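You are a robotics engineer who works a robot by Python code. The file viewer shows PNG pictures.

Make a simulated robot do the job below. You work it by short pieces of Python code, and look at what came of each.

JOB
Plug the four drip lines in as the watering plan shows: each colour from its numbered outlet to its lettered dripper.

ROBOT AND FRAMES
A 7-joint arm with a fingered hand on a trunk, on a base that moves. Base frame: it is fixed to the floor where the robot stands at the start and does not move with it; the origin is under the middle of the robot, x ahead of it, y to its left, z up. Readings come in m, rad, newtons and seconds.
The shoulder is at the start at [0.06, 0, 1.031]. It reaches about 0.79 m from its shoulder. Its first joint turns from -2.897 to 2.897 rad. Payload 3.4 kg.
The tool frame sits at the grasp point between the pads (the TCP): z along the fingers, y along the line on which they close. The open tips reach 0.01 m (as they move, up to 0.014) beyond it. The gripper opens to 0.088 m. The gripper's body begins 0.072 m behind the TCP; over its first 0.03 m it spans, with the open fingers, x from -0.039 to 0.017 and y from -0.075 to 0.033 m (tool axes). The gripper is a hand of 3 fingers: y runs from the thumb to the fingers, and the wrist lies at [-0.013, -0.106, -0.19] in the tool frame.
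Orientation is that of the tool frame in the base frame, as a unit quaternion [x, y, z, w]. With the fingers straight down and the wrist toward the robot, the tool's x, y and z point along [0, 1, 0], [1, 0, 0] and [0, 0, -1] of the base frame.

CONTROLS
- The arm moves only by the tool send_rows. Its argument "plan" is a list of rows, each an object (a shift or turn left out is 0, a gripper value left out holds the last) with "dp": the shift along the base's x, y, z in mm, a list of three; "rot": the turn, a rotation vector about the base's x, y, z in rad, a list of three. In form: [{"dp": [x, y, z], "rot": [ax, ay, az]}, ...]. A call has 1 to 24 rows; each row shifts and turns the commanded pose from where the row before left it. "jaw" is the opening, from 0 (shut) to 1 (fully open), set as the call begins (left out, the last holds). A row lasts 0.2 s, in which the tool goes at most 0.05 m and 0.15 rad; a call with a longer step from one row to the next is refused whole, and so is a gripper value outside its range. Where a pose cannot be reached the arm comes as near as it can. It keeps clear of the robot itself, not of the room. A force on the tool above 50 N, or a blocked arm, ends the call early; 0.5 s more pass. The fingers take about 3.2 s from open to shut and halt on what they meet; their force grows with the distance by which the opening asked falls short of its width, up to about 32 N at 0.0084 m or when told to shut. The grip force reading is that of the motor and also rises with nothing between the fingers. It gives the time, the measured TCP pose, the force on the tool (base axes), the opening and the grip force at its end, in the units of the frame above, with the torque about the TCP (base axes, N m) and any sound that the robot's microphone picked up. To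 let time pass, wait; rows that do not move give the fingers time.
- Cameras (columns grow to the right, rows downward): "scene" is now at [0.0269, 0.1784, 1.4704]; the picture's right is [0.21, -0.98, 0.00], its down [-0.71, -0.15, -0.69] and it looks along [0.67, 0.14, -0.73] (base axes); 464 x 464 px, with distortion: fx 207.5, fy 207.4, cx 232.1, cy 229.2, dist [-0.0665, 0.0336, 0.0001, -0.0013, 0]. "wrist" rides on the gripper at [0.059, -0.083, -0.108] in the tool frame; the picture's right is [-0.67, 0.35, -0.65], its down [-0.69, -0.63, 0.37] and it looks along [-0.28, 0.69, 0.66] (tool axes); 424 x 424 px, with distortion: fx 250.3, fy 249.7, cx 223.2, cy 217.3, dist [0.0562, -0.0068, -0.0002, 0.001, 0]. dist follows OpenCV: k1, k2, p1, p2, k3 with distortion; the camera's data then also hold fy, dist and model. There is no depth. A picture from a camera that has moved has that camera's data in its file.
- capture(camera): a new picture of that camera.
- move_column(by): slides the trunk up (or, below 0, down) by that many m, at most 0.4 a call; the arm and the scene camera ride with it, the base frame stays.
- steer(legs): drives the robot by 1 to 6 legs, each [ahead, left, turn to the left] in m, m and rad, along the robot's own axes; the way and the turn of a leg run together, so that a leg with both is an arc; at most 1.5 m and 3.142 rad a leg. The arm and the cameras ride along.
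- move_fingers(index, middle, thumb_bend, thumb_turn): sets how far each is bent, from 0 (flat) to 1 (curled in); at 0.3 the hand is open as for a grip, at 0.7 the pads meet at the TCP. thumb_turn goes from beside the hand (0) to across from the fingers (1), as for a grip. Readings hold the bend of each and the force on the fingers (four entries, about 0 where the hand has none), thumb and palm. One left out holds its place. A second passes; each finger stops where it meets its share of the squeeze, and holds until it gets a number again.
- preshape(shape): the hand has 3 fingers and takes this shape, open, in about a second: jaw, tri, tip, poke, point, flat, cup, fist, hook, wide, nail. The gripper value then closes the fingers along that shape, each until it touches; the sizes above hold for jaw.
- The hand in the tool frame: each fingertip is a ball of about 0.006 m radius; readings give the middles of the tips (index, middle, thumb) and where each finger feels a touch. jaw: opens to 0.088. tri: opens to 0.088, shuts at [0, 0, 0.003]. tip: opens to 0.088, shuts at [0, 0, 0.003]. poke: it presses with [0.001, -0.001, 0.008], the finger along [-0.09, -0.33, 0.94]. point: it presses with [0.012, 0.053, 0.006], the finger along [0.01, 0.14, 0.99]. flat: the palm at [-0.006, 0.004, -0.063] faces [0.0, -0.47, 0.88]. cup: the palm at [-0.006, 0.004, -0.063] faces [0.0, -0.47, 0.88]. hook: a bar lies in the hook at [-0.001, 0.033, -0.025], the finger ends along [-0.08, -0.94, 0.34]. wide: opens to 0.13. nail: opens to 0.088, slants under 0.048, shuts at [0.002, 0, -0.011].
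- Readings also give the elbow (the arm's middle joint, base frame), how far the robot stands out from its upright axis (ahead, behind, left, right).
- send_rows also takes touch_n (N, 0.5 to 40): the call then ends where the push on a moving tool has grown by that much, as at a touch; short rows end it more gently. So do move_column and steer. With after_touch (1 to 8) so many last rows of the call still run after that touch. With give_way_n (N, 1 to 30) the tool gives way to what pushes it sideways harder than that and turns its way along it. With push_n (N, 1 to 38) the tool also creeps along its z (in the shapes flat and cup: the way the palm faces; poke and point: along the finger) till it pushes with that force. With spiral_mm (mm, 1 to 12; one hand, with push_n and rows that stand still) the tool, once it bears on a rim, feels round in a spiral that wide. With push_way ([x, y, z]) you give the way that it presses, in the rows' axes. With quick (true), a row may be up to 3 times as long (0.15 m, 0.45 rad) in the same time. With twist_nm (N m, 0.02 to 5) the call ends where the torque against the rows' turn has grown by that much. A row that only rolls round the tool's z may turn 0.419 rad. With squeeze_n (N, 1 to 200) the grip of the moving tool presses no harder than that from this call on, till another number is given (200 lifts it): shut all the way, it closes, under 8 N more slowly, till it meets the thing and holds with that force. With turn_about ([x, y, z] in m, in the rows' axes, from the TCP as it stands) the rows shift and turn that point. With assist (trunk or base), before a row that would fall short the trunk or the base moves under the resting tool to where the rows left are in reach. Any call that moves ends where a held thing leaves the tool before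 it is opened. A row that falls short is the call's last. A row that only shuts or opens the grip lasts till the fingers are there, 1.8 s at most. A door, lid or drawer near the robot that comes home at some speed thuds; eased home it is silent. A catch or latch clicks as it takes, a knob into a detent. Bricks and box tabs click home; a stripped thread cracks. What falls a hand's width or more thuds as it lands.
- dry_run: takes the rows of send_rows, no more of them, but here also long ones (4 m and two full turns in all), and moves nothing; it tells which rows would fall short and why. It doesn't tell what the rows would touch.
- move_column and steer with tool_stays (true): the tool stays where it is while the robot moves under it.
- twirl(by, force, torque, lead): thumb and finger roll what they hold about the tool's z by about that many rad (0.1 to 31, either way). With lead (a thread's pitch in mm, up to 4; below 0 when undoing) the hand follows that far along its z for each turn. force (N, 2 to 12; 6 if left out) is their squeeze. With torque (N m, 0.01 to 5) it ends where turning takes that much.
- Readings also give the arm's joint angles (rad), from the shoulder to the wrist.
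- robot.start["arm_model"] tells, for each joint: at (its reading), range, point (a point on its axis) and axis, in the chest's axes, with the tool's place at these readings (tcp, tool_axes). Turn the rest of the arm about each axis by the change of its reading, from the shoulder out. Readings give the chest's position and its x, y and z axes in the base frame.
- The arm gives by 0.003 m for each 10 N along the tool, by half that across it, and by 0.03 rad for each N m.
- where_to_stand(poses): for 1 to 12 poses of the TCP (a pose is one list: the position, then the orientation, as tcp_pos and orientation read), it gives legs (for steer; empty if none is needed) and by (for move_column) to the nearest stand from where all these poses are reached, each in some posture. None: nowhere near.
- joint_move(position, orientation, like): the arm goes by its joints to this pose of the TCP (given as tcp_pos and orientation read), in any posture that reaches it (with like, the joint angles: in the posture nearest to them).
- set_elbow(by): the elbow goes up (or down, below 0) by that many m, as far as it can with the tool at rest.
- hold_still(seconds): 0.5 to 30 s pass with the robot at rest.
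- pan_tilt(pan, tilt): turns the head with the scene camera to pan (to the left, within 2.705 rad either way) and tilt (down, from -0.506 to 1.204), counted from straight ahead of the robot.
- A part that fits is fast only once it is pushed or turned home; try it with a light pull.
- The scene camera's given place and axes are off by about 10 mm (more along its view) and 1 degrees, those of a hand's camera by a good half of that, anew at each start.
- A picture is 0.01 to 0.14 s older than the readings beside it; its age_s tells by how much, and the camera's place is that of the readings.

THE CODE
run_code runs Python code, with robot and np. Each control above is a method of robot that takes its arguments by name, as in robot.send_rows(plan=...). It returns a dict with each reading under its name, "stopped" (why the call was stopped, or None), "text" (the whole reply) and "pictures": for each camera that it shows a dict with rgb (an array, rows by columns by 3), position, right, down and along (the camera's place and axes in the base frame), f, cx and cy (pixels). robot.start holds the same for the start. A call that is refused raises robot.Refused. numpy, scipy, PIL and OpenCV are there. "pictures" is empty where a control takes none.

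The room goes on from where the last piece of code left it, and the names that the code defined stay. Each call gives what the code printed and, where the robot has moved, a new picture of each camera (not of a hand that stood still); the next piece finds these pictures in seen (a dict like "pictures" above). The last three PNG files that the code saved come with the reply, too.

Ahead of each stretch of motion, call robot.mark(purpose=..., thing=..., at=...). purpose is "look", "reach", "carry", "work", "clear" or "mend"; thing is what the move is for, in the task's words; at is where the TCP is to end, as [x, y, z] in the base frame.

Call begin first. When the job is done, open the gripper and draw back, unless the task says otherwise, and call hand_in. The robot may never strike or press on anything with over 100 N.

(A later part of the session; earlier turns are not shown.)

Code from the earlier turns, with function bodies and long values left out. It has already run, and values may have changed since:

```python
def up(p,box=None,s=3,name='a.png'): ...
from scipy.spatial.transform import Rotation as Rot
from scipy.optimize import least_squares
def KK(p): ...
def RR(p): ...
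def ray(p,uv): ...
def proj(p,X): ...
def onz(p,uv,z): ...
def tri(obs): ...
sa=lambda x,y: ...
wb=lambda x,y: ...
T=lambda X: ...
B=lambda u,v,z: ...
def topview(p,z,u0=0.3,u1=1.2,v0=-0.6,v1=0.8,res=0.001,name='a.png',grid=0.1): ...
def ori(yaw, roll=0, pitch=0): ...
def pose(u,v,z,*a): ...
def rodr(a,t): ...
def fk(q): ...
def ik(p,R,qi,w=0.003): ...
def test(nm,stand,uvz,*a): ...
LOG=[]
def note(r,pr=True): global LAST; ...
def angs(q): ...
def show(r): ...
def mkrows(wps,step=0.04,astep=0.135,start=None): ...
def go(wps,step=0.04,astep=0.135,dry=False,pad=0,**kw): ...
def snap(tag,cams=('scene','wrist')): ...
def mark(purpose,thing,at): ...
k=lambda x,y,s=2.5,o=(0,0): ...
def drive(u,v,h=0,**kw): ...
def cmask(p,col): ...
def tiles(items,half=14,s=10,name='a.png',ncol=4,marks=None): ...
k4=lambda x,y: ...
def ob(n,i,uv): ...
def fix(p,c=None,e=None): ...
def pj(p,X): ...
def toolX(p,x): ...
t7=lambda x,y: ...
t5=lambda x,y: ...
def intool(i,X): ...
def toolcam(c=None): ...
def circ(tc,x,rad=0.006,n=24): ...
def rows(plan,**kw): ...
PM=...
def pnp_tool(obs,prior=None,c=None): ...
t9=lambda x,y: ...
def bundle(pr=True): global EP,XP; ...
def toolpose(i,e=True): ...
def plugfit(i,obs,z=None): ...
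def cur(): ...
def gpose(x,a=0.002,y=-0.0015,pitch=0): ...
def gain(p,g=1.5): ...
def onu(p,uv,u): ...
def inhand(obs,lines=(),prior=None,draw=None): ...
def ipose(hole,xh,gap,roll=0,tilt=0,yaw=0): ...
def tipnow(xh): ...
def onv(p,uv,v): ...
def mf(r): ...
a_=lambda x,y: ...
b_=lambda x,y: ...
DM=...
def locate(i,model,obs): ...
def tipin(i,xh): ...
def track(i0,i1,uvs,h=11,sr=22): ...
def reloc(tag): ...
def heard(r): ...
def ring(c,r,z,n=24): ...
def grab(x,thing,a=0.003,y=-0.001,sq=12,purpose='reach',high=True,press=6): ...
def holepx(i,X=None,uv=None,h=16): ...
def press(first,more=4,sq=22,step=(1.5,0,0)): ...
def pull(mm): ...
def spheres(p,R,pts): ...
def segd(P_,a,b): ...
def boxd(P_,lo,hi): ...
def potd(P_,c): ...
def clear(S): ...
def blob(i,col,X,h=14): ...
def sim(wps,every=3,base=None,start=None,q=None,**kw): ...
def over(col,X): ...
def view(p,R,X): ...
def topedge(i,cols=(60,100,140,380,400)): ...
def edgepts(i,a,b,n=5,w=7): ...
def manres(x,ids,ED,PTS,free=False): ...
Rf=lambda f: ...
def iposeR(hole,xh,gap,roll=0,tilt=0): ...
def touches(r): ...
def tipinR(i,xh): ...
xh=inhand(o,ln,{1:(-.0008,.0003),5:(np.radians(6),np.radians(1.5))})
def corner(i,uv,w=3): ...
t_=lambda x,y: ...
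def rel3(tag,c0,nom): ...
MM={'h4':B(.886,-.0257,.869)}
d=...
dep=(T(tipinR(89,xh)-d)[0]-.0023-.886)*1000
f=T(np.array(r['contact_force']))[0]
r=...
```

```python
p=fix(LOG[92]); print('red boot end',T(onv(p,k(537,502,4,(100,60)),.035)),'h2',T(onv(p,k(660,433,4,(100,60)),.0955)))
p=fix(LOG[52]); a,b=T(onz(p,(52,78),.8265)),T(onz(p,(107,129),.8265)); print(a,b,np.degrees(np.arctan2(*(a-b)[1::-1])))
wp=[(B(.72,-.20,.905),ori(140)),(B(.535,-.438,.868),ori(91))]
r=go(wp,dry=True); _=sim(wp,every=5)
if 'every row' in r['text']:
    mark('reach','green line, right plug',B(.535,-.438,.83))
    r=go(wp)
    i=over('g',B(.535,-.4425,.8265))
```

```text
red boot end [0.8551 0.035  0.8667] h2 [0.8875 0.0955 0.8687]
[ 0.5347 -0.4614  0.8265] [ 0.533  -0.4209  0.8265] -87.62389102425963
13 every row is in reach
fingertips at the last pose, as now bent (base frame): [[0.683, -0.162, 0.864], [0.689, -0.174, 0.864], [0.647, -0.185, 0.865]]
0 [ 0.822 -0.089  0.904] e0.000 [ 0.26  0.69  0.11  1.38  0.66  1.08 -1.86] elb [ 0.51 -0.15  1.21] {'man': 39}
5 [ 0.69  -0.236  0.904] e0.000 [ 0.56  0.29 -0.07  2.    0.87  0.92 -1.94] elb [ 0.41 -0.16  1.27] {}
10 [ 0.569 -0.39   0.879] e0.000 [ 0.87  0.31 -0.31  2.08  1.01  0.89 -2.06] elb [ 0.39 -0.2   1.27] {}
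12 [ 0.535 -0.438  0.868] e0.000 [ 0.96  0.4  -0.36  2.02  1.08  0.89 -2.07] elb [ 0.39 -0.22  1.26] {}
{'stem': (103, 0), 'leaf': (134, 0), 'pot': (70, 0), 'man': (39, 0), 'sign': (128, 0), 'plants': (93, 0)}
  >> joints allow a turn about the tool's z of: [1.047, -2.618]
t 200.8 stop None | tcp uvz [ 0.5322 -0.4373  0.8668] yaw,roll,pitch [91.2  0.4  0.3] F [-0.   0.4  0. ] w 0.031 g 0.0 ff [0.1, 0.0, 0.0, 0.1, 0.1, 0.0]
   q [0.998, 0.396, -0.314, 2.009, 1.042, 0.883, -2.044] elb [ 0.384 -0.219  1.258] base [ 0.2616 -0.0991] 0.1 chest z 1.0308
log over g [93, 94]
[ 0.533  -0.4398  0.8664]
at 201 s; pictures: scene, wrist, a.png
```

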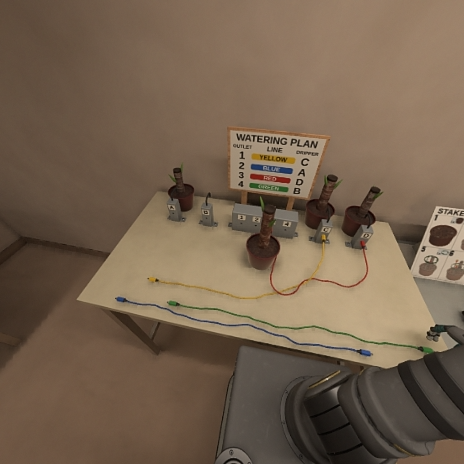

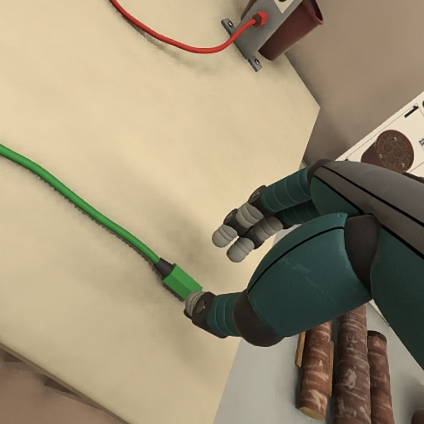

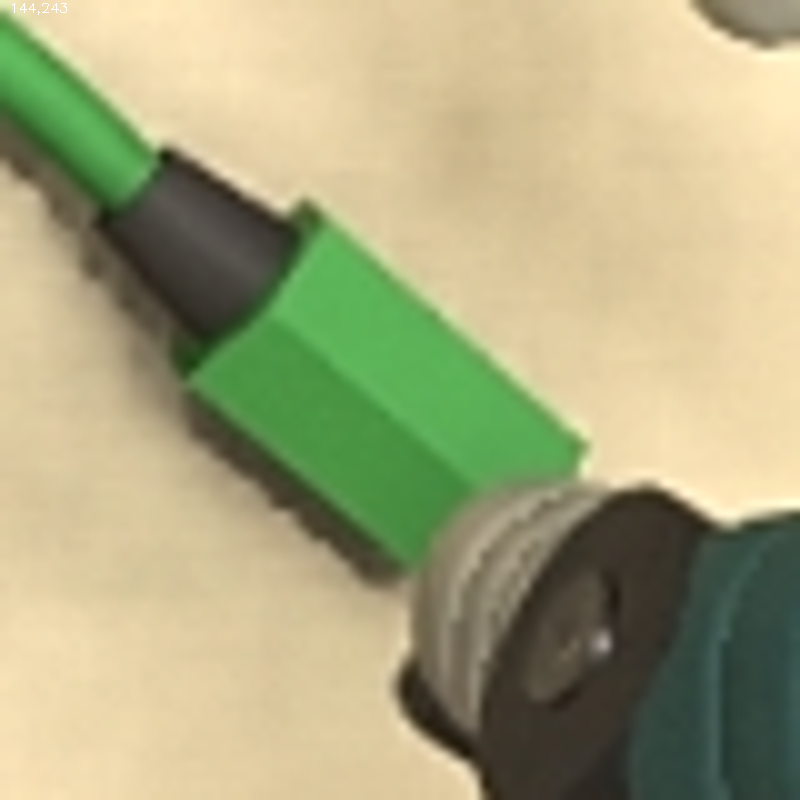

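```python
t_=lambda x,y:k(x,y,10,(144,243))
x=plugfit(i,{1:t_(326,214),2:t_(272,304),3:t_(186,383),4:t_(591,446),'B':t_(132,184)})
x[2]=(x[2]+92.4)/2
r=grab(x,'green line, right plug',a=-0.0045,press=6.5)
```

```text
plug u,v,yaw [ 0.5344 -0.4413 90.8687] rms 0.26
t 202.4 stop None | tcp uvz [ 0.5346 -0.4327  0.8333] yaw,roll,pitch [91.5 -0.2  0.1] F [-0.3 -0.4 -0.7] w 0.031 g 0.0 ff [0.0, 0.1, 0.0, 0.1, 0.0, 0.1]
   q [0.99, 0.483, -0.314, 2.033, 1.169, 0.848, -2.189] elb [ 0.398 -0.236  1.246] base [ 0.2616 -0.0991] 0.1 chest z 1.0306
  >> touch: [-, [-0.0061, 0.0186, 0.0093], -]
t 202.9 stop None | tcp uvz [ 0.5366 -0.4322  0.8297] yaw,roll,pitch [91.5 -0.4  0.1] F [0.2 0.5 0.4] w 0.031 g 0.1 ff [0.0, 0.5, 0.0, 0.0, 0.0, 0.0]
   q [0.99, 0.489, -0.311, 2.033, 1.176, 0.845, -2.196] elb [ 0.397 -0.236  1.245] base [ 0.2616 -0.0991] 0.1 chest z 1.0307
  >> touch: [[0.0077, 0.022, 0.0099], [-0.0053, 0.0195, 0.0103], [0.0036, -0.0249, 0.0098]]
t 203.6 stop None | tcp uvz [ 0.5368 -0.4322  0.8295] yaw,roll,pitch [91.5 -0.4  0.1] F [-0.3  0.3  5.3] w 0.0312 g 0.1 ff [1.6, 0.8, 0.1, 0.0, 3.3, 0.0]
   q [0.99, 0.49, -0.311, 2.032, 1.178, 0.843, -2.196] elb [ 0.397 -0.237  1.247] base [ 0.2616 -0.0991] 0.1 chest z 1.0307
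  >> mean force: [-1.96, -0.86, 7.35]
  >> touch: [[0.0029, 0.0048, 0.0038], [-0.0075, 0.003, 0.0044], [0.0012, -0.0139, 0.0061]]
t 206.4 stop None | tcp uvz [ 0.5352 -0.4326  0.8302] yaw,roll,pitch [91.5 -0.2 -0. ] F [-2.6 -0.1  7. ] w 0.0072 g 12.1 ff [6.5, 4.3, 0.0, 0.0, 16.7, 0.0]
   q [0.988, 0.489, -0.312, 2.032, 1.173, 0.843, -2.19] elb [ 0.399 -0.235  1.245] base [ 0.2616 -0.0991] 0.1 chest z 1.0308
log closed green line, right plug [95]
[ 0.534  -0.4339  0.8298] [ 0.5352 -0.4368  0.83  ] [[0.0046, 0.0075, 0.0028], [-0.0086, 0.0072, 0.0029], [-0.0003, -0.0146, 0.0029]]
at 206 s; pictures: scene, wrist, a.png
```

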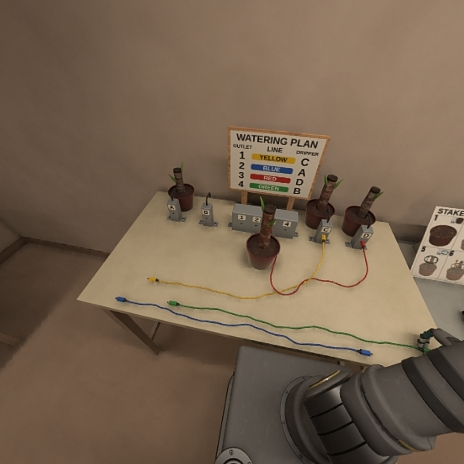

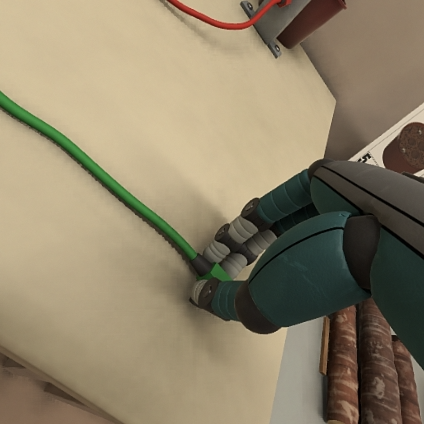

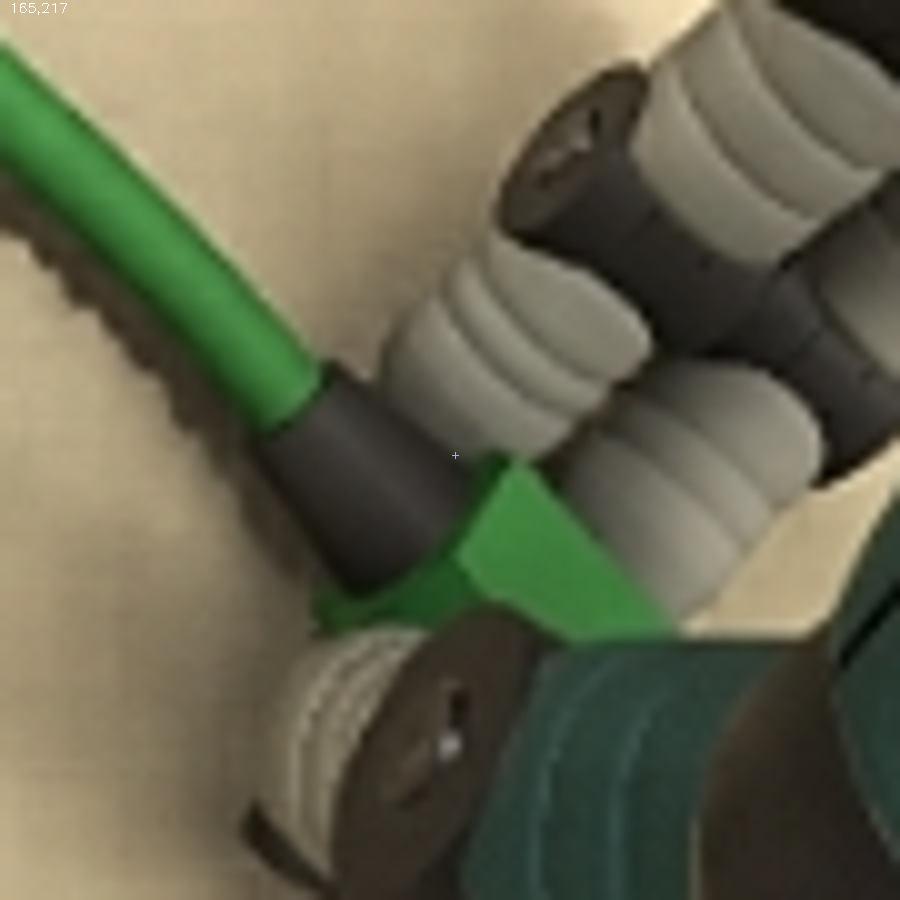

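```python
t_=lambda x,y:k(x,y,10,(165,217))
o={0:t_(492,447),1:t_(522,461),2:t_(455,556),7:t_(310,600),'B':t_(288,398)}
xx=inhand(o,[((1,4),t_(682,632))],{2:(.0035,.0004),4:(0,.02),3:(0,.1)})
sh=(xx[0]+.0048)*1000; print(sh)
mark('mend','green line, right plug',cur()[0]+B(0,sh/1000,0))
r=rows([(0,0,2.5),(0,0,0),(0,0,0)],jaw=0.26)
r=rows([(-1,sh*.6,0),(-.7,sh*.4,-1),(0,0,-1.3)])
r=rows([(0,0,0)]*5,jaw=0,squeeze_n=12)
w,=snap('closed gR 2',('wrist',)); i=len(LOG)-1; print(T(cur()[0]),r['fingertips'])
tiles([(gain(w,1.3),(210,262))],half=45,s=10,ncol=1)
```

```text
centre [-7.6 -4.7  3.5] rpy [-2.6 -0.8  6.7] sd [0.2 0.3 0.4] [1.4 0.9 1. ] tip [12.1 -2.3  3.7] res [-1.4 -1.8  0.3 -0.6 -0.1  0.5  0.9  1.1  1.2 -0.2 -0.8 -0.1 -0.7 -0.4]
-2.768542885979039
  >> mean force: [0.25, -0.24, 1.1]
t 207.6 stop None | tcp uvz [ 0.5359 -0.4318  0.8301] yaw,roll,pitch [91.5 -0.2  0.1] F [0.7 0.8 0.3] w 0.0245 g 0.1 ff [0.1, 0.0, 0.0, 0.0, 0.0, 0.0]
   q [0.99, 0.489, -0.311, 2.033, 1.175, 0.845, -2.192] elb [ 0.399 -0.235  1.245] base [ 0.2616 -0.0991] 0.1 chest z 1.0314
  >> touch: [[0.0091, 0.018, 0.0104], [-0.0072, 0.0157, 0.0096], [0.003, -0.0215, 0.0104]]
t 208.6 stop None | tcp uvz [ 0.5353 -0.4368  0.8299] yaw,roll,pitch [91.5 -0.4  0.1] F [-0.   1.3  4.1] w 0.0231 g 0.1 ff [1.3, 0.7, 0.0, 0.0, 3.0, 0.1]
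   q [0.993, 0.501, -0.312, 2.016, 1.173, 0.852, -2.19] elb [ 0.397 -0.237  1.243] base [ 0.2616 -0.0991] 0.1 chest z 1.0316
  >> mean force: [0.62, 0.67, 5.99]
  >> touch: [[0.0053, 0.007, 0.0052], [-0.0089, 0.0051, 0.0016], [0.0004, -0.0088, 0.0037]]
t 210.5 stop None | tcp uvz [ 0.5351 -0.4373  0.8301] yaw,roll,pitch [91.6 -0.4  0.1] F [-0.4  1.2  5.7] w 0.0077 g 11.9 ff [9.2, 4.4, 0.1, 0.0, 13.1, 0.0]
   q [0.995, 0.501, -0.312, 2.016, 1.173, 0.853, -2.19] elb [ 0.397 -0.237  1.243] base [ 0.2616 -0.0991] 0.1 chest z 1.0315
log closed gR 2 [96]
[ 0.5344 -0.4382  0.8309] [[0.0045, 0.0092, 0.0047], [-0.0106, 0.0087, 0.0025], [-0.0004, -0.0119, 0.0018]]
at 211 s; pictures: scene, wrist, a.png
```

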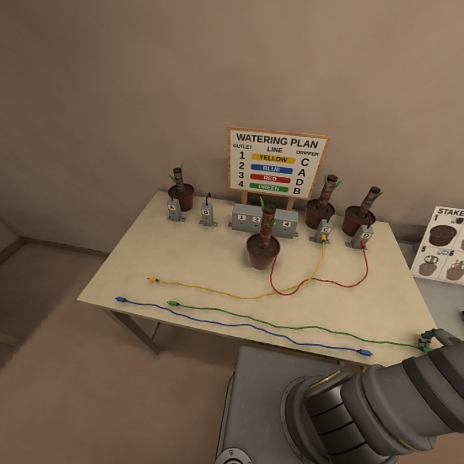

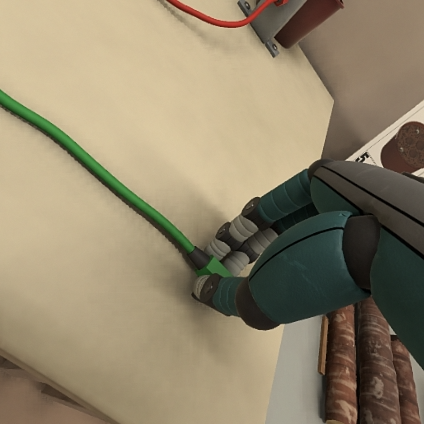

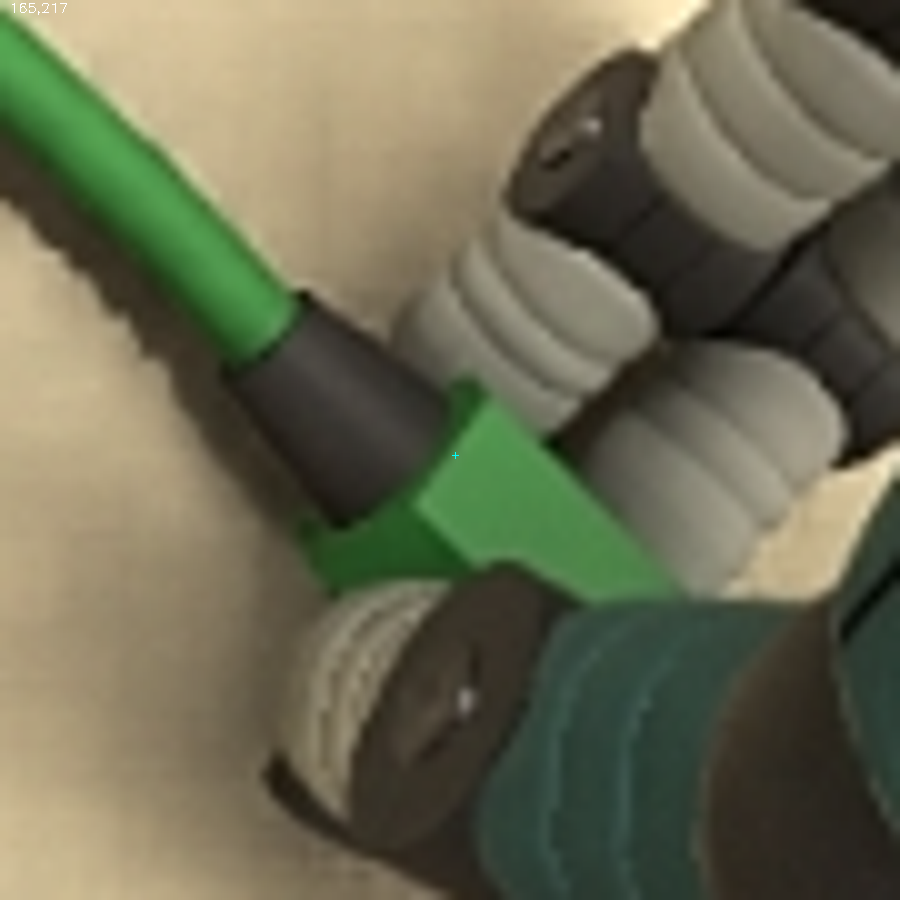

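```python
t_=lambda x,y:k(x,y,10,(165,217))
o={0:t_(470,373),1:t_(490,396),2:t_(415,503),3:t_(305,556),'B':t_(260,331)}
xx=inhand(o,[((1,4),t_(682,594)),((2,5),t_(475,565))],{2:(.0033,.0005),1:(-.0015,.0005)})
p,R=cur()
wp=[(p+[0,0,.02],R),(B(.63,-.38,.885),ori(125)),(B(.745,-.20,.892),ori(165)),(B(.80,-.08,.885),ori(180)),(B(.84,-.026,.872),ori(186,0,-3))]
_=sim(wp,step=.025,every=30)
mark('carry','green line, right plug to outlet 4',B(.87,-.026,.872))
r=go(wp,step=.025,astep=.12)
s,w=snap('before 4'); i=len(LOG)-1; print(T(cur()[0]),r['fingertips'])
tiles([(gain(w,1.5),(210,260))],half=26,s=20,ncol=1); up(s,(100,150,464,400),3.5,'b.png')
```

```text
centre [-4.5 -1.9  3.6] rpy [-11.1  -2.8   5.9] sd [0.3 0.3 0.4] [1.4 1.7 1.2] tip [15.1  0.2  4.5] res [-0.2 -1.5 -0.  -0.4 -1.  -1.1  1.2  2.   0.9  0.  -0.4  0.   0.5 -0.8]
0 [ 0.534 -0.438  0.843] e0.000 [ 0.99  0.47 -0.33  2.01  1.14  0.87 -2.15] elb [ 0.39 -0.23  1.25] {}
23 [ 0.84  -0.026  0.872] e0.000 [ 0.11  0.96  0.11  1.02  0.59  1.28 -1.94] elb [ 0.55 -0.13  1.15] {'pot': 23, 'man': 21}
{'stem': (61, 23), 'leaf': (113, 21), 'pot': (23, 23), 'man': (21, 23), 'sign': (83, 23), 'plants': (49, 23)}
  >> touch: [[0.0046, 0.005, 0.0035], [-0.0089, 0.0059, 0.0019], [-0.0012, -0.0096, 0.0027]]
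  >> joints allow a turn about the tool's z of: [3.665, -0.349]
t 216.8 stop None | tcp uvz [ 0.8396 -0.0231  0.8666] yaw,roll,pitch [-174.5   -0.1   -3.2] F [-0.7  0.7 -0.3] w 0.0077 g 12.1 ff [7.3, 3.9, 0.1, 0.0, 11.1, 0.0]
   q [0.115, 0.958, 0.12, 1.038, 0.581, 1.253, -1.944] elb [ 0.552 -0.124  1.155] base [ 0.2616 -0.0991] 0.1 chest z 1.0302
log before 4 [97, 98]
[ 0.8401 -0.0258  0.8678] [[0.0045, 0.0092, 0.0047], [-0.0101, 0.0097, 0.003], [-0.0002, -0.012, 0.0023]]
at 217 s; pictures: scene, wrist, a.png, b.png
```

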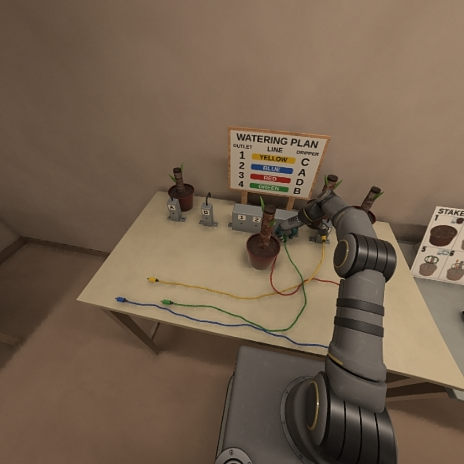

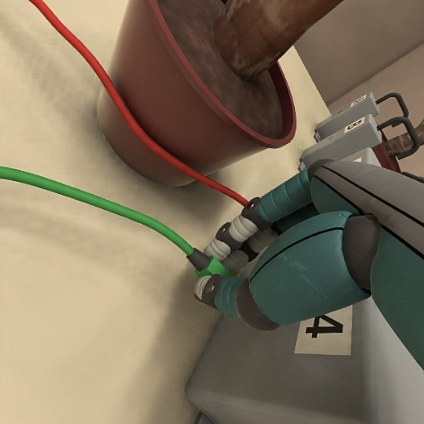

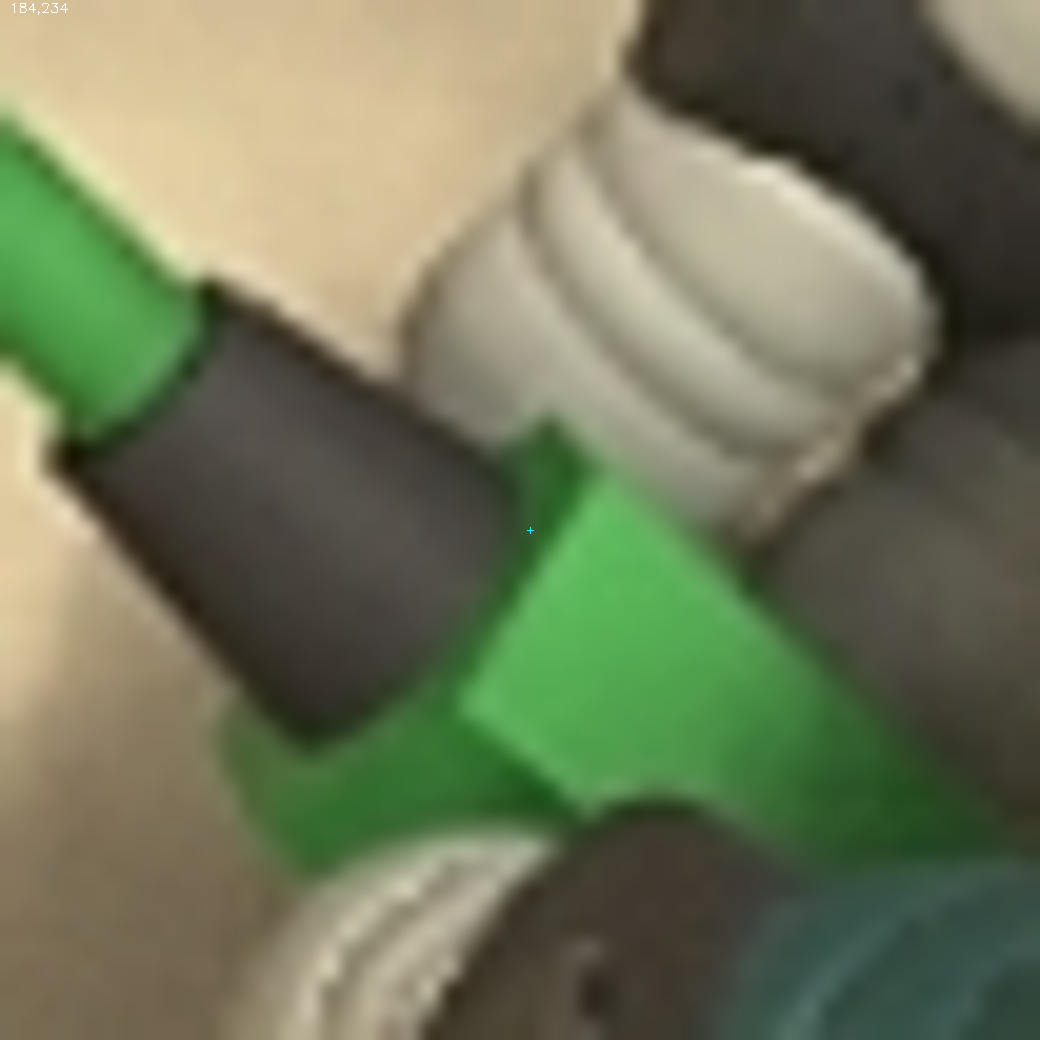

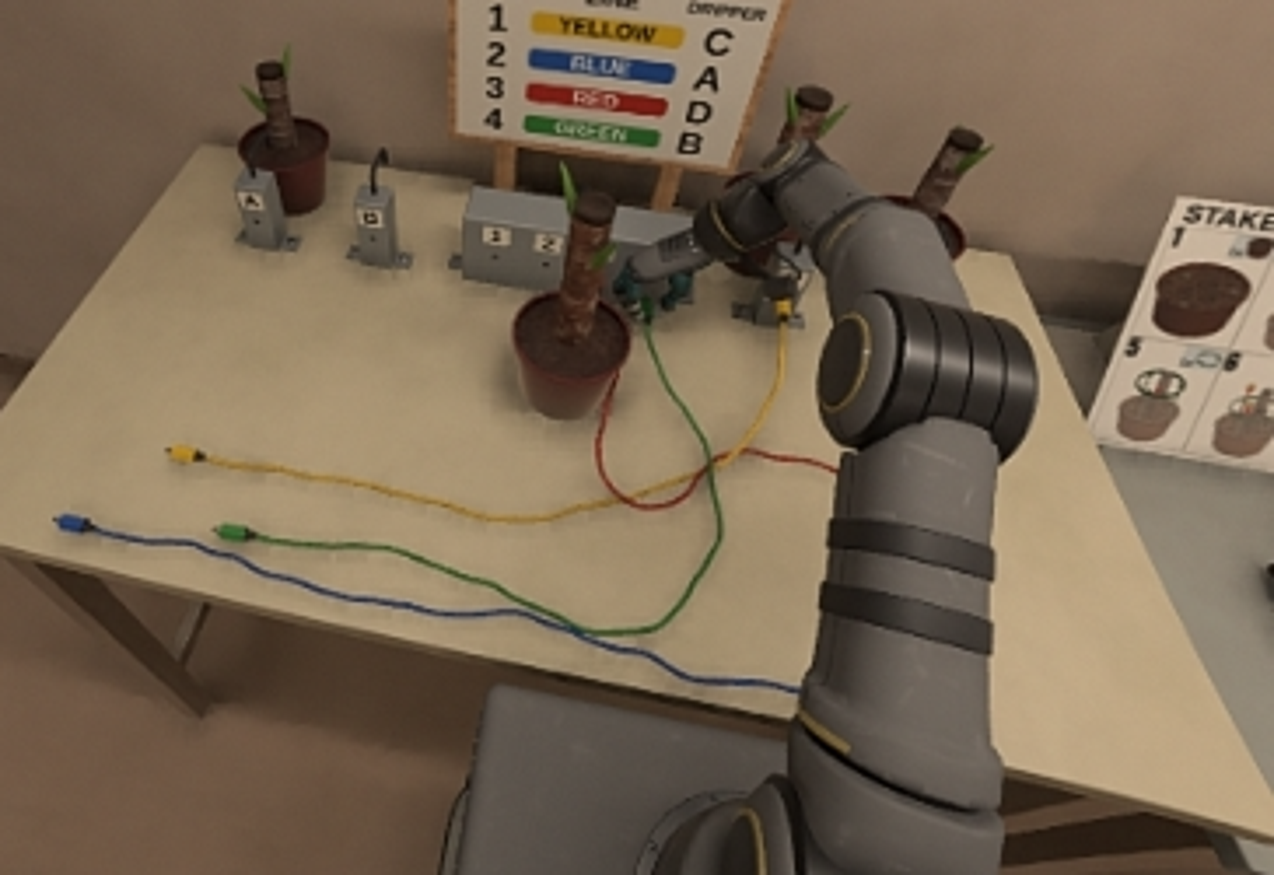

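```python
t_=lambda x,y:k(x,y,20,(184,234))
o={0:t_(549,406),1:t_(603,468),2:t_(456,708),3:t_(243,822),7:t_(212,730),'B':t_(127,366)}
ln=[((1,4),t_(1010,852)),((1,4),t_(790,640)),((2,5),t_(590,812))]
inhand(o,ln); xh=inhand(o,ln,{1:(-.0018,.0003),2:(.0027,.0007),5:(np.radians(0),np.radians(2))})
def locman(j,names):
    p=fix(LOG[j]); o={n:(holepx(j,MM[n],h=14) if n[0]=='h' else corner(j,corner(j,pj(p,MM[n])[0],7))) for n in names}
    M=np.array([MM[n] for n in o]); uv=np.array(list(o.values()))
    so=least_squares(lambda d:np.r_[(pj(p,M+d)-uv).ravel()/.4,d/.001],np.zeros(3),x_scale=.001); print('shift',T(so.x),'res',so.fun.round(1)); return so.x
d=locman(i,['4br','4tr']); print(T(tipinR(i,xh)-d))
```

```text
centre [-4.2 -2.1  2.7] rpy [-11.2  -0.8   0.5] sd [0.7 1.2 1.5] [1.2 1.3 1.1] tip [15.6 -2.   3. ] res [-0.5 -1.4 -0.1  0.  -0.  -1.2  1.1  1.   0.2  0.6  0.7 -0.6  0.1 -0.6 -0.8]
centre [-4.4 -1.9  3. ] rpy [-11.4  -0.7   0.2] sd [0.2 0.3 0.4] [1.1 1.2 0.9] tip [15.4 -1.8  3.2] res [-0.6 -1.5 -0.2  0.  -0.  -1.2  1.2  1.   0.3  0.5  0.8 -0.5  0.2 -0.6 -0.8 -0.3  0.4  0.1]
shift [ 0.0001 -0.0014  0.0003] res [ 0.8  0.  -0.6 -0.2  0.7 -1.2  0.3]
[ 0.8649 -0.024   0.8661]
at 217 s; pictures: none, as the robot has not moved
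```

```python
def iposeR(hole,xh,gap,roll=0,tilt=0,yaw=0):
    Rh=Rot.from_euler('xyz',[0,xh[4],xh[5]]); tip=Rh.apply(PM['T'])+xh[:3]
    R=ori(180+yaw,roll,-tilt)*Rh.inv(); return B(hole[0]-gap,hole[1],hole[2])-R.apply(tip),R
H4=T(MM['h4'])
a,Ra=iposeR(H4+T(d),xh,0.0045,tilt=3,yaw=2)
r=go([(a,Ra)],step=.006,astep=.04)
w,=snap('at 4',('wrist',)); i=len(LOG)-1
d=locman(i,['4br','4tr']); t=T(tipinR(i,xh)-d); e=(H4-t)*1000; print(t,e)
if np.abs(e[1:]).max()<3 and e[0]>1.5:
    mark('work','green line, plug into outlet 4',a+B(.013,0,0))
    r=rows([(1,e[1],e[2])]+[(1.5,0,0)]*8,touch_n=4); print(T(np.array(r['wrist_torque'])))
    w,=snap('4 touch',('wrist',)); i=len(LOG)-1
    d=locman(i,['4br','4tr']); print(T(tipinR(i,xh)-d))
tiles([(gain(LOG[j],1.5),(260,295)) for j in (98,i-1,i)],half=75,s=3,ncol=3)
```

```text
>> touch: [[0.0056, 0.0049, 0.0028], [-0.0092, 0.0047, 0.002], [0.0002, -0.009, 0.004]]
  >> joints allow a turn about the tool's z of: [3.316, -0.175]
t 218.1 stop None | tcp uvz [ 0.8576 -0.0256  0.8721] yaw,roll,pitch [-177.4    0.6   -2. ] F [-0.7 -1.   0. ] w 0.0071 g 12.5 ff [7.1, 3.7, 0.0, 0.1, 11.2, 0.1]
   q [0.096, 1.035, 0.103, 0.881, 0.571, 1.302, -1.845] elb [ 0.564 -0.121  1.136] base [ 0.2616 -0.0991] 0.1 chest z 1.0302
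log at 4 [99]
shift [ 0.0033  0.0058 -0.0024] res [-8.6 -7.8  6.8  6.7  0.7  6.7 -2.4]
[ 0.8776 -0.0321  0.8713] [ 8.4484  6.367  -2.3393]
at 218 s; pictures: scene, wrist, a.png
```

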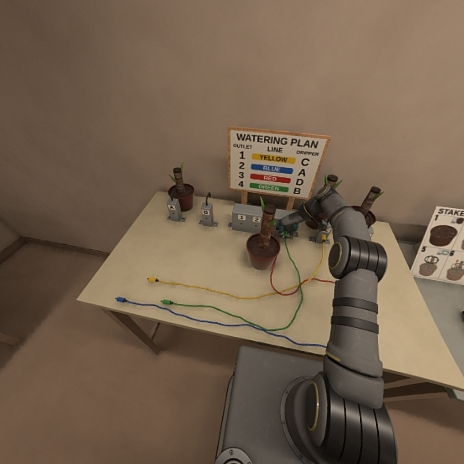

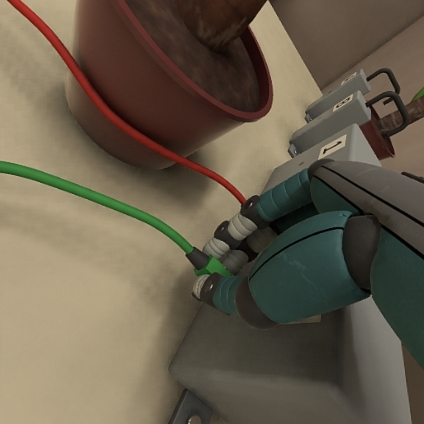

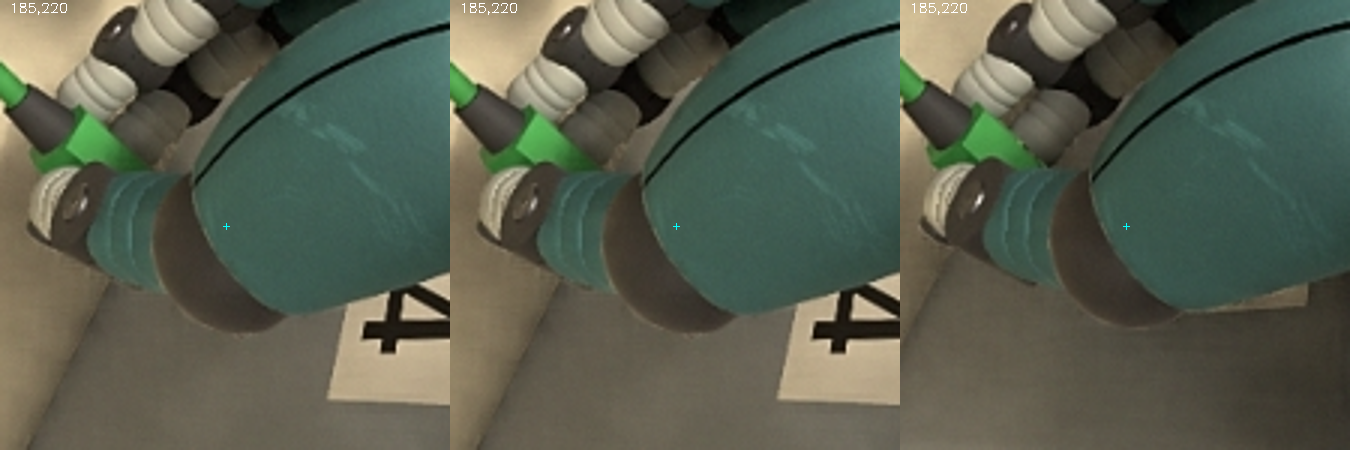

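```python
d=locman(99,['4tr']); p=fix(LOG[99]); print([T(onz(p,c,.8212)) for c in edgepts(99,(174,361),(199,313),2)])
print(T(tipinR(99,xh)-d),T(tipinR(99,xh)),H4)
tiles([(gain(LOG[j],1.5),(210,260)) for j in (98,99)],half=26,s=12,ncol=2)
```

```text
shift [-0.0022  0.0028 -0.0001] res [ 0.1  0.5 -3.2  1.6 -0.1]
[array([ 0.8845, -0.0595,  0.8212]), array([ 0.8848, -0.0267,  0.8212])]
[ 0.8831 -0.0291  0.869 ] [ 0.8809 -0.0263  0.8689] [ 0.886  -0.0257  0.869 ]
at 218 s; pictures: a.png
```

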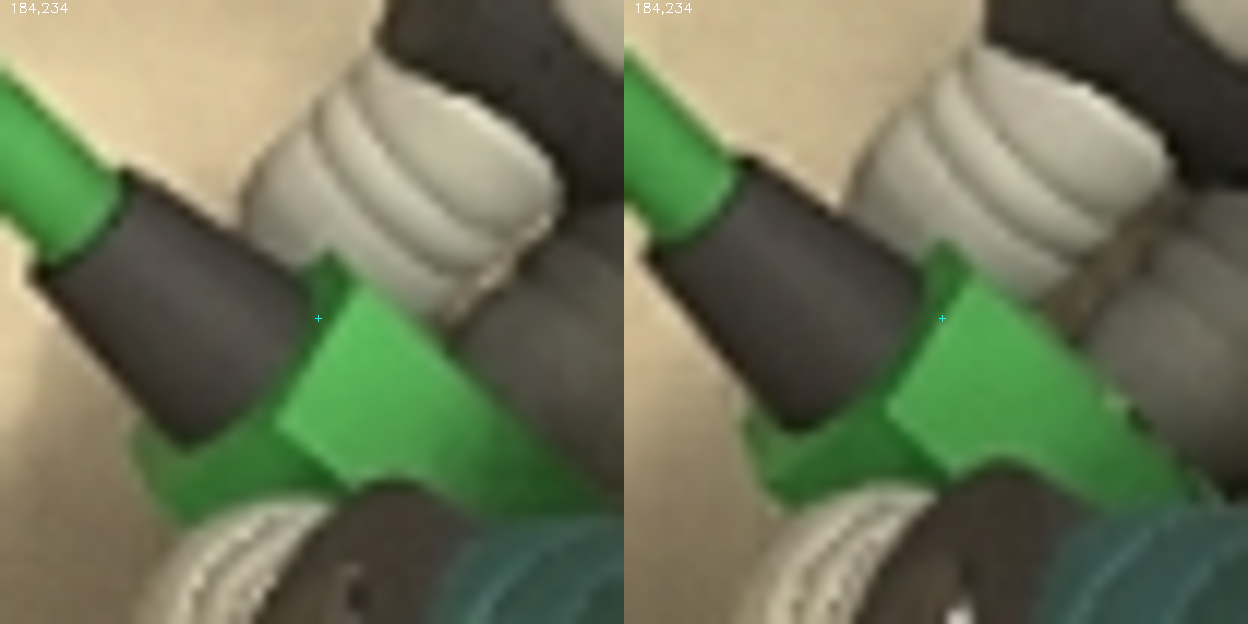

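```python
import inspect,time
print(MM); print(DM); print(xh)
print(LOG[99].keys())
up(LOG[99],(0,0,424,424),2,'a.png')
```

```text
{'h4': array([0.8169, 0.344 , 0.869 ]), '3br': array([0.7979, 0.3856, 0.8902]), '3tr': array([0.7979, 0.3856, 0.9162]), '3bl': array([0.7855, 0.4129, 0.8902]), '3tl': array([0.7855, 0.4129, 0.9162]), '4br': array([0.8231, 0.3304, 0.8902]), '4tr': array([0.8231, 0.3304, 0.9162]), '4bl': array([0.8107, 0.3577, 0.8902]), '4tl': array([0.8107, 0.3577, 0.9162])}
{'screw': array([0.9435, 0.105 , 0.826 ]), 'tube': array([0.9579, 0.0774, 0.923 ]), 'foot': array([0.9326, 0.0852, 0.82  ]), 'fr': array([0.9489, 0.051 , 0.922 ])}
[-0.0044 -0.0019  0.003  -0.1988 -0.012   0.0041]
dict_keys(['position', 'right', 'down', 'along', 'f', 'cx', 'cy', 'fy', 'dist', 'model', 'age_s', 'rgb', 'tag', 'cam', 'read'])
at 218 s; pictures: a.png
```

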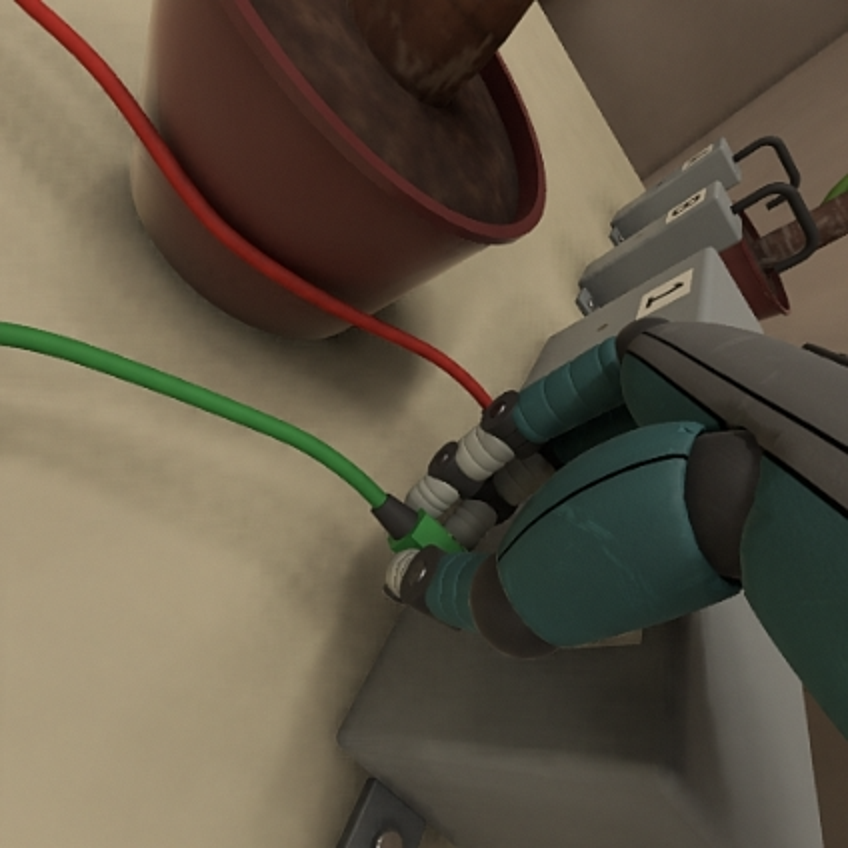

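```python
for n,v in (('1',0.156),('2',0.0955)):
    MM['h'+n]=B(0.886,v,0.869)
    for t,dz in (('b',0.0212),('t',0.0472)):
        for s_,dv in (('l',0.015),('r',-0.015)): MM[n+t+s_]=B(0.886,v+dv,0.869+dz)
for j in (97,98,99):
    p=fix(LOG[j]); print(j,LOG[j]['tag'],LOG[j]['cam'],{n:pj(p,MM[n])[0].round(1).tolist() for n in ('h1','1tl','1tr','1bl','4tr','4br','h4')})
tiles([(gain(LOG[99],1.5),(320,320)),(gain(LOG[99],1.3),(322,152)),(gain(LOG[98],1.5),pj(fix(LOG[98]),MM['4tr'])[0]),(gain(LOG[98],1.3),pj(fix(LOG[98]),MM['1bl'])[0])],half=30,s=8,ncol=2,marks=[pj(fix(LOG[j]),np.array(list(MM.values()))) for j in (99,99,98,98)])
```

```text
97 before 4 scene {'h1': [240.4, 223.5], '1tl': [237.1, 214.5], '1tr': [244.6, 215.5], '1bl': [237.0, 219.2], '4tr': [291.2, 222.1], '4br': [289.8, 226.8], 'h4': [285.0, 229.9]}
98 before 4 wrist {'h1': [313.4, 182.3], '1tl': [359.4, 155.9], '1tr': [358.5, 168.3], '1bl': [333.8, 167.8], '4tr': [349.1, 351.1], '4br': [293.8, 349.5], 'h4': [266.9, 324.4]}
99 at 4 wrist {'h1': [301.6, 163.3], '1tl': [346.9, 133.4], '1tr': [345.2, 145.7], '1bl': [321.8, 147.3], '4tr': [323.2, 323.9], '4br': [272.0, 326.4], 'h4': [248.8, 304.4]}
at 218 s; pictures: a.png
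```

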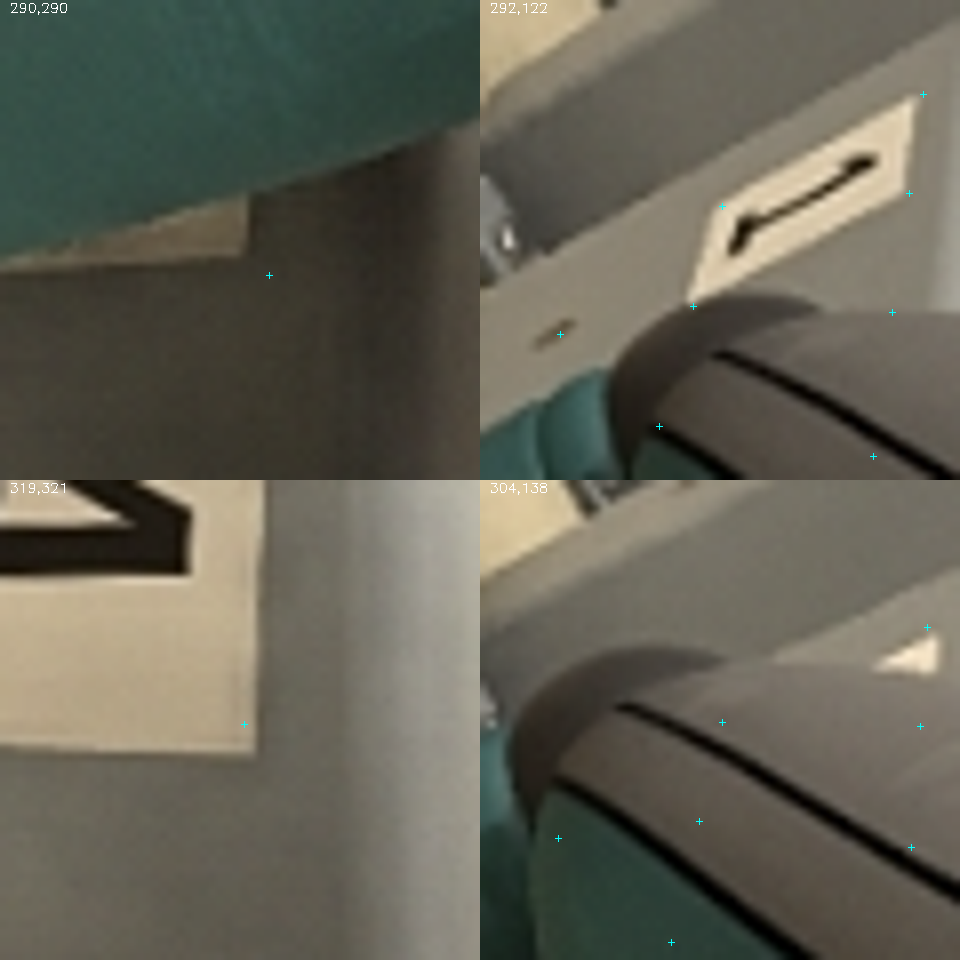

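```python
def loc6(j,model,obs,st=.002,sr=.004):
    p=fix(LOG[j]); M=np.array([model[n] for n in obs]); uv=np.array(list(obs.values())); c=toolpose(j,False)[0]
    f=lambda d,M: Rot.from_rotvec(d[3:]).apply(M-c)+c+d[:3]
    so=least_squares(lambda d:np.r_[(pj(p,f(d,M))-uv).ravel()/.5,d[:3]/st,d[3:]/sr],np.zeros(6),x_scale=.001); d=so.x
    print('shift',T(d[:3]),'rot',T(d[3:]),'res',so.fun.round(1))
    return lambda X: Rot.from_rotvec(d[3:]).inv().apply(X-c-d[:3])+c
inv=loc6(99,MM,{'4tr':(320.5,321.3),'1tl':(345.9,133.9),'1tr':(344.4,145.2),'h1':(300.8,163.3)})
print(T(tipinR(99,xh)),T(inv(tipinR(99,xh))))
inv=loc6(99,MM,{'4tr':(320.5,321.3)})
print(T(inv(tipinR(99,xh))))
```

```text
shift [-0.0005  0.0009 -0.0009] rot [ 0.0001  0.     -0.0019] res [ 0.1  0.1  0.2 -0.9 -0.5  0.9  0.2 -0.1 -0.4  0.3 -0.5  0.   0.  -0.5]
[ 0.8809 -0.0263  0.8689] [ 0.8814 -0.0271  0.8698]
shift [-0.0009  0.0006 -0.0007] rot [-0.0001 -0.0001  0.    ] res [ 0.   0.  -0.5  0.1 -0.4 -0.  -0.   0. ]
[ 0.8818 -0.0269  0.8696]
at 218 s; pictures: none, as the robot has not moved
```

```python
mark('work','green line plug into outlet 4',cur()[0]+B(.012,.001,0))
r=rows([(1,1.3,-0.5)]+[(1.5,0,0)]*8,touch_n=4)
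print(T(np.array(r['contact_force'])),T(np.array(r['wrist_torque'])),r['fingertips'],T(cur()[0]))
w,=snap('touch 4',('wrist',)); up(gain(w,1.3),(160,120,360,340),4,'b.png')
print(r['text'])
```

```text
>> touch: [[0.0062, 0.0057, 0.0024], [-0.0092, 0.0045, 0.0027], [0.0009, -0.0074, 0.0027]]
  >> stopped in row 8: the force on the tool changed by as much as was asked; the commanded pose now lies on the row's line, as far along as the tool got
t 220.1 stop stopped in row 8: the force on the tool changed by as much as was asked; the commanded pose now lies on the row's line, as far along as the tool got | tcp uvz [ 0.8639 -0.0235  0.8708] yaw,roll,pitch [-177.4    0.6   -2. ] F [-2.6  1.  -0.9] w 0.0072 g 12.0 ff [7.7, 3.7, 0.1, 0.1, 11.1, 0.0]
   q [0.089, 1.082, 0.101, 0.796, 0.565, 1.332, -1.82] elb [ 0.569 -0.118  1.124] base [ 0.2616 -0.0991] 0.1 chest z 1.0302
[-2.6308  0.9791 -0.9   ] [ 0.0107 -0.0488  0.    ] [[0.006, 0.0098, 0.0035], [-0.0093, 0.009, 0.0031], [0.0012, -0.0119, 0.0026]] [ 0.8639 -0.0252  0.8718]
log touch 4 [100]
time_s: 220.1
tcp_pos: [0.7959, 0.3369, 0.8708]
orientation: [-0.234, 0.972, -0.001, 0.018]
contact_force: [-2.8, -0.2, -0.9]
wrist_torque: [0.03, -0.04, 0.0]
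gripper_width: 0.0072
grasp_force: 12.0
shape: jaw
bend: [0.67, 0.67, 0.65, 1.0]
finger forces: [7.7, 3.7, 0.1, 0.1, 11.1, 0.0]
fingertips: [[0.006, 0.0098, 0.0035], [-0.0093, 0.009, 0.0031], [0.0012, -0.0119, 0.0026]]
touch: [[0.0062, 0.0057, 0.0024], [-0.0092, 0.0045, 0.0027], [0.0009, -0.0074, 0.0027]]
joint angles: [0.089, 1.082, 0.101, 0.796, 0.565, 1.332, -1.82]
elbow: [0.5666, 0.1286, 1.1239]
joints allow a turn about the tool's z of: [3.316, -0.175]
trunk travel left (down, up): [-0.504, 0.086]
robot x, y, heading: [0.2791, 0.0183, 0.43]
stands out: [0.653, 0.276, 0.27, 0.264]
chest position: [0.2815, 0.0165, 1.0302]
chest axes: [[0.9093, 0.4162, 0.0], [-0.4162, 0.9093, -0.0005], [-0.0003, 0.0005, 1.0]]
head pan, tilt: [0.209, 0.815]
stopped in row 8: the force on the tool changed by as much as was asked; the commanded pose now lies on the row's line, as far along as the tool got
at 220 s; pictures: scene, wrist, b.png
```

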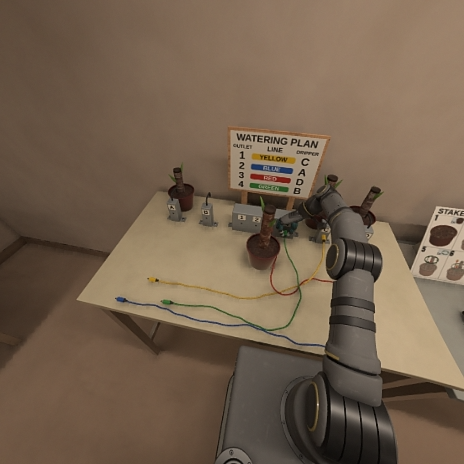

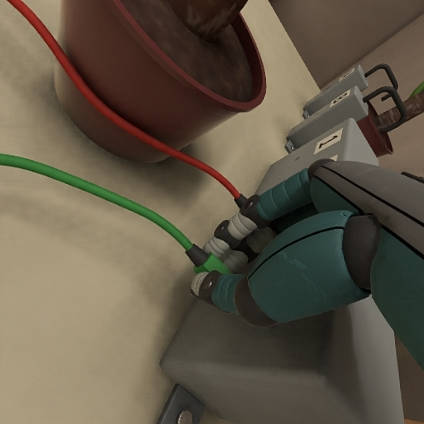

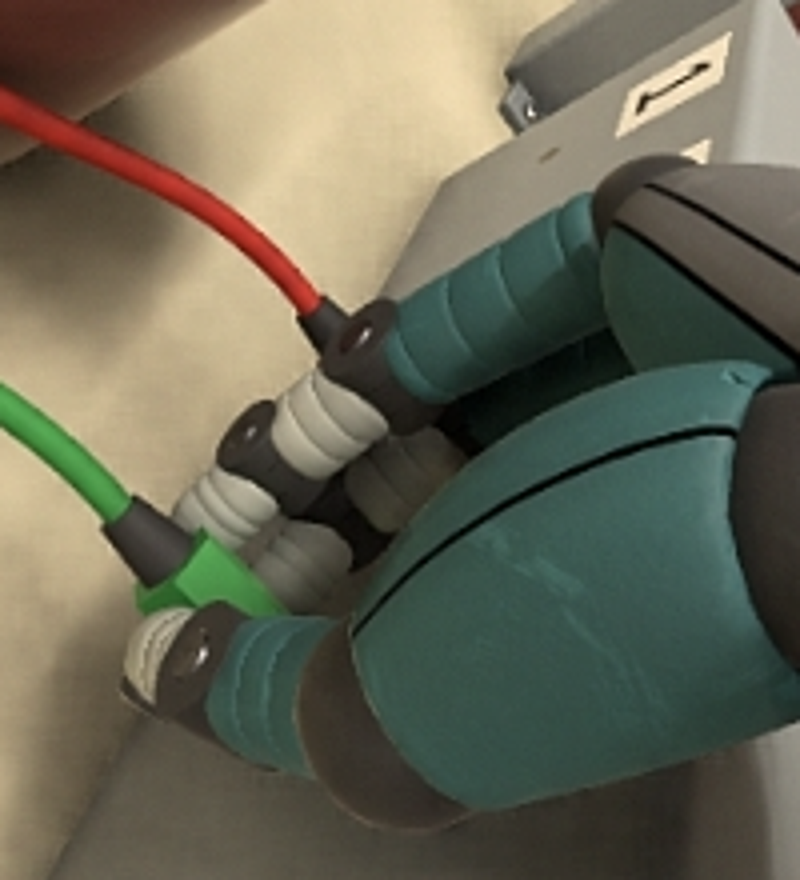

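```python
r=rows([(1.5,0,0),(1.5,0,0),(1.5,0,0,0,-0.02,0),(1.5,0,-.2,0,-0.025,0)],jaw=0,squeeze_n=20)
print(T(np.array(r['contact_force'])),T(np.array(r['wrist_torque'])),r['fingertips'],T(cur()[0]))
w,=snap('push 4',('wrist',)); up(gain(w,1.3),(160,120,360,340),4,'b.png')
```

```text
>> touch: [[0.0091, 0.0042, 0.0032], [-0.0099, 0.0049, 0.0029], [0.0016, -0.0091, 0.0024]]
t 221.5 stop None | tcp uvz [ 0.8652 -0.0247  0.8712] yaw,roll,pitch [-177.7    0.8   -4.7] F [-7.5 -1.7 -0.4] w 0.005 g 20.3 ff [12.0, 6.3, 0.1, 0.0, 19.3, 0.0]
   q [0.096, 1.044, 0.11, 0.867, 0.571, 1.267, -1.864] elb [ 0.563 -0.121  1.131] base [ 0.2615 -0.099 ] 0.1 chest z 1.0297
[-7.4998 -1.7472 -0.4   ] [ 0.0166  0.0364 -0.03  ] [[0.0093, 0.0072, 0.0036], [-0.0101, 0.0082, 0.0022], [0.0027, -0.0119, 0.0022]] [ 0.8673 -0.0262  0.8715]
log push 4 [101]
at 222 s; pictures: scene, wrist, b.png
```

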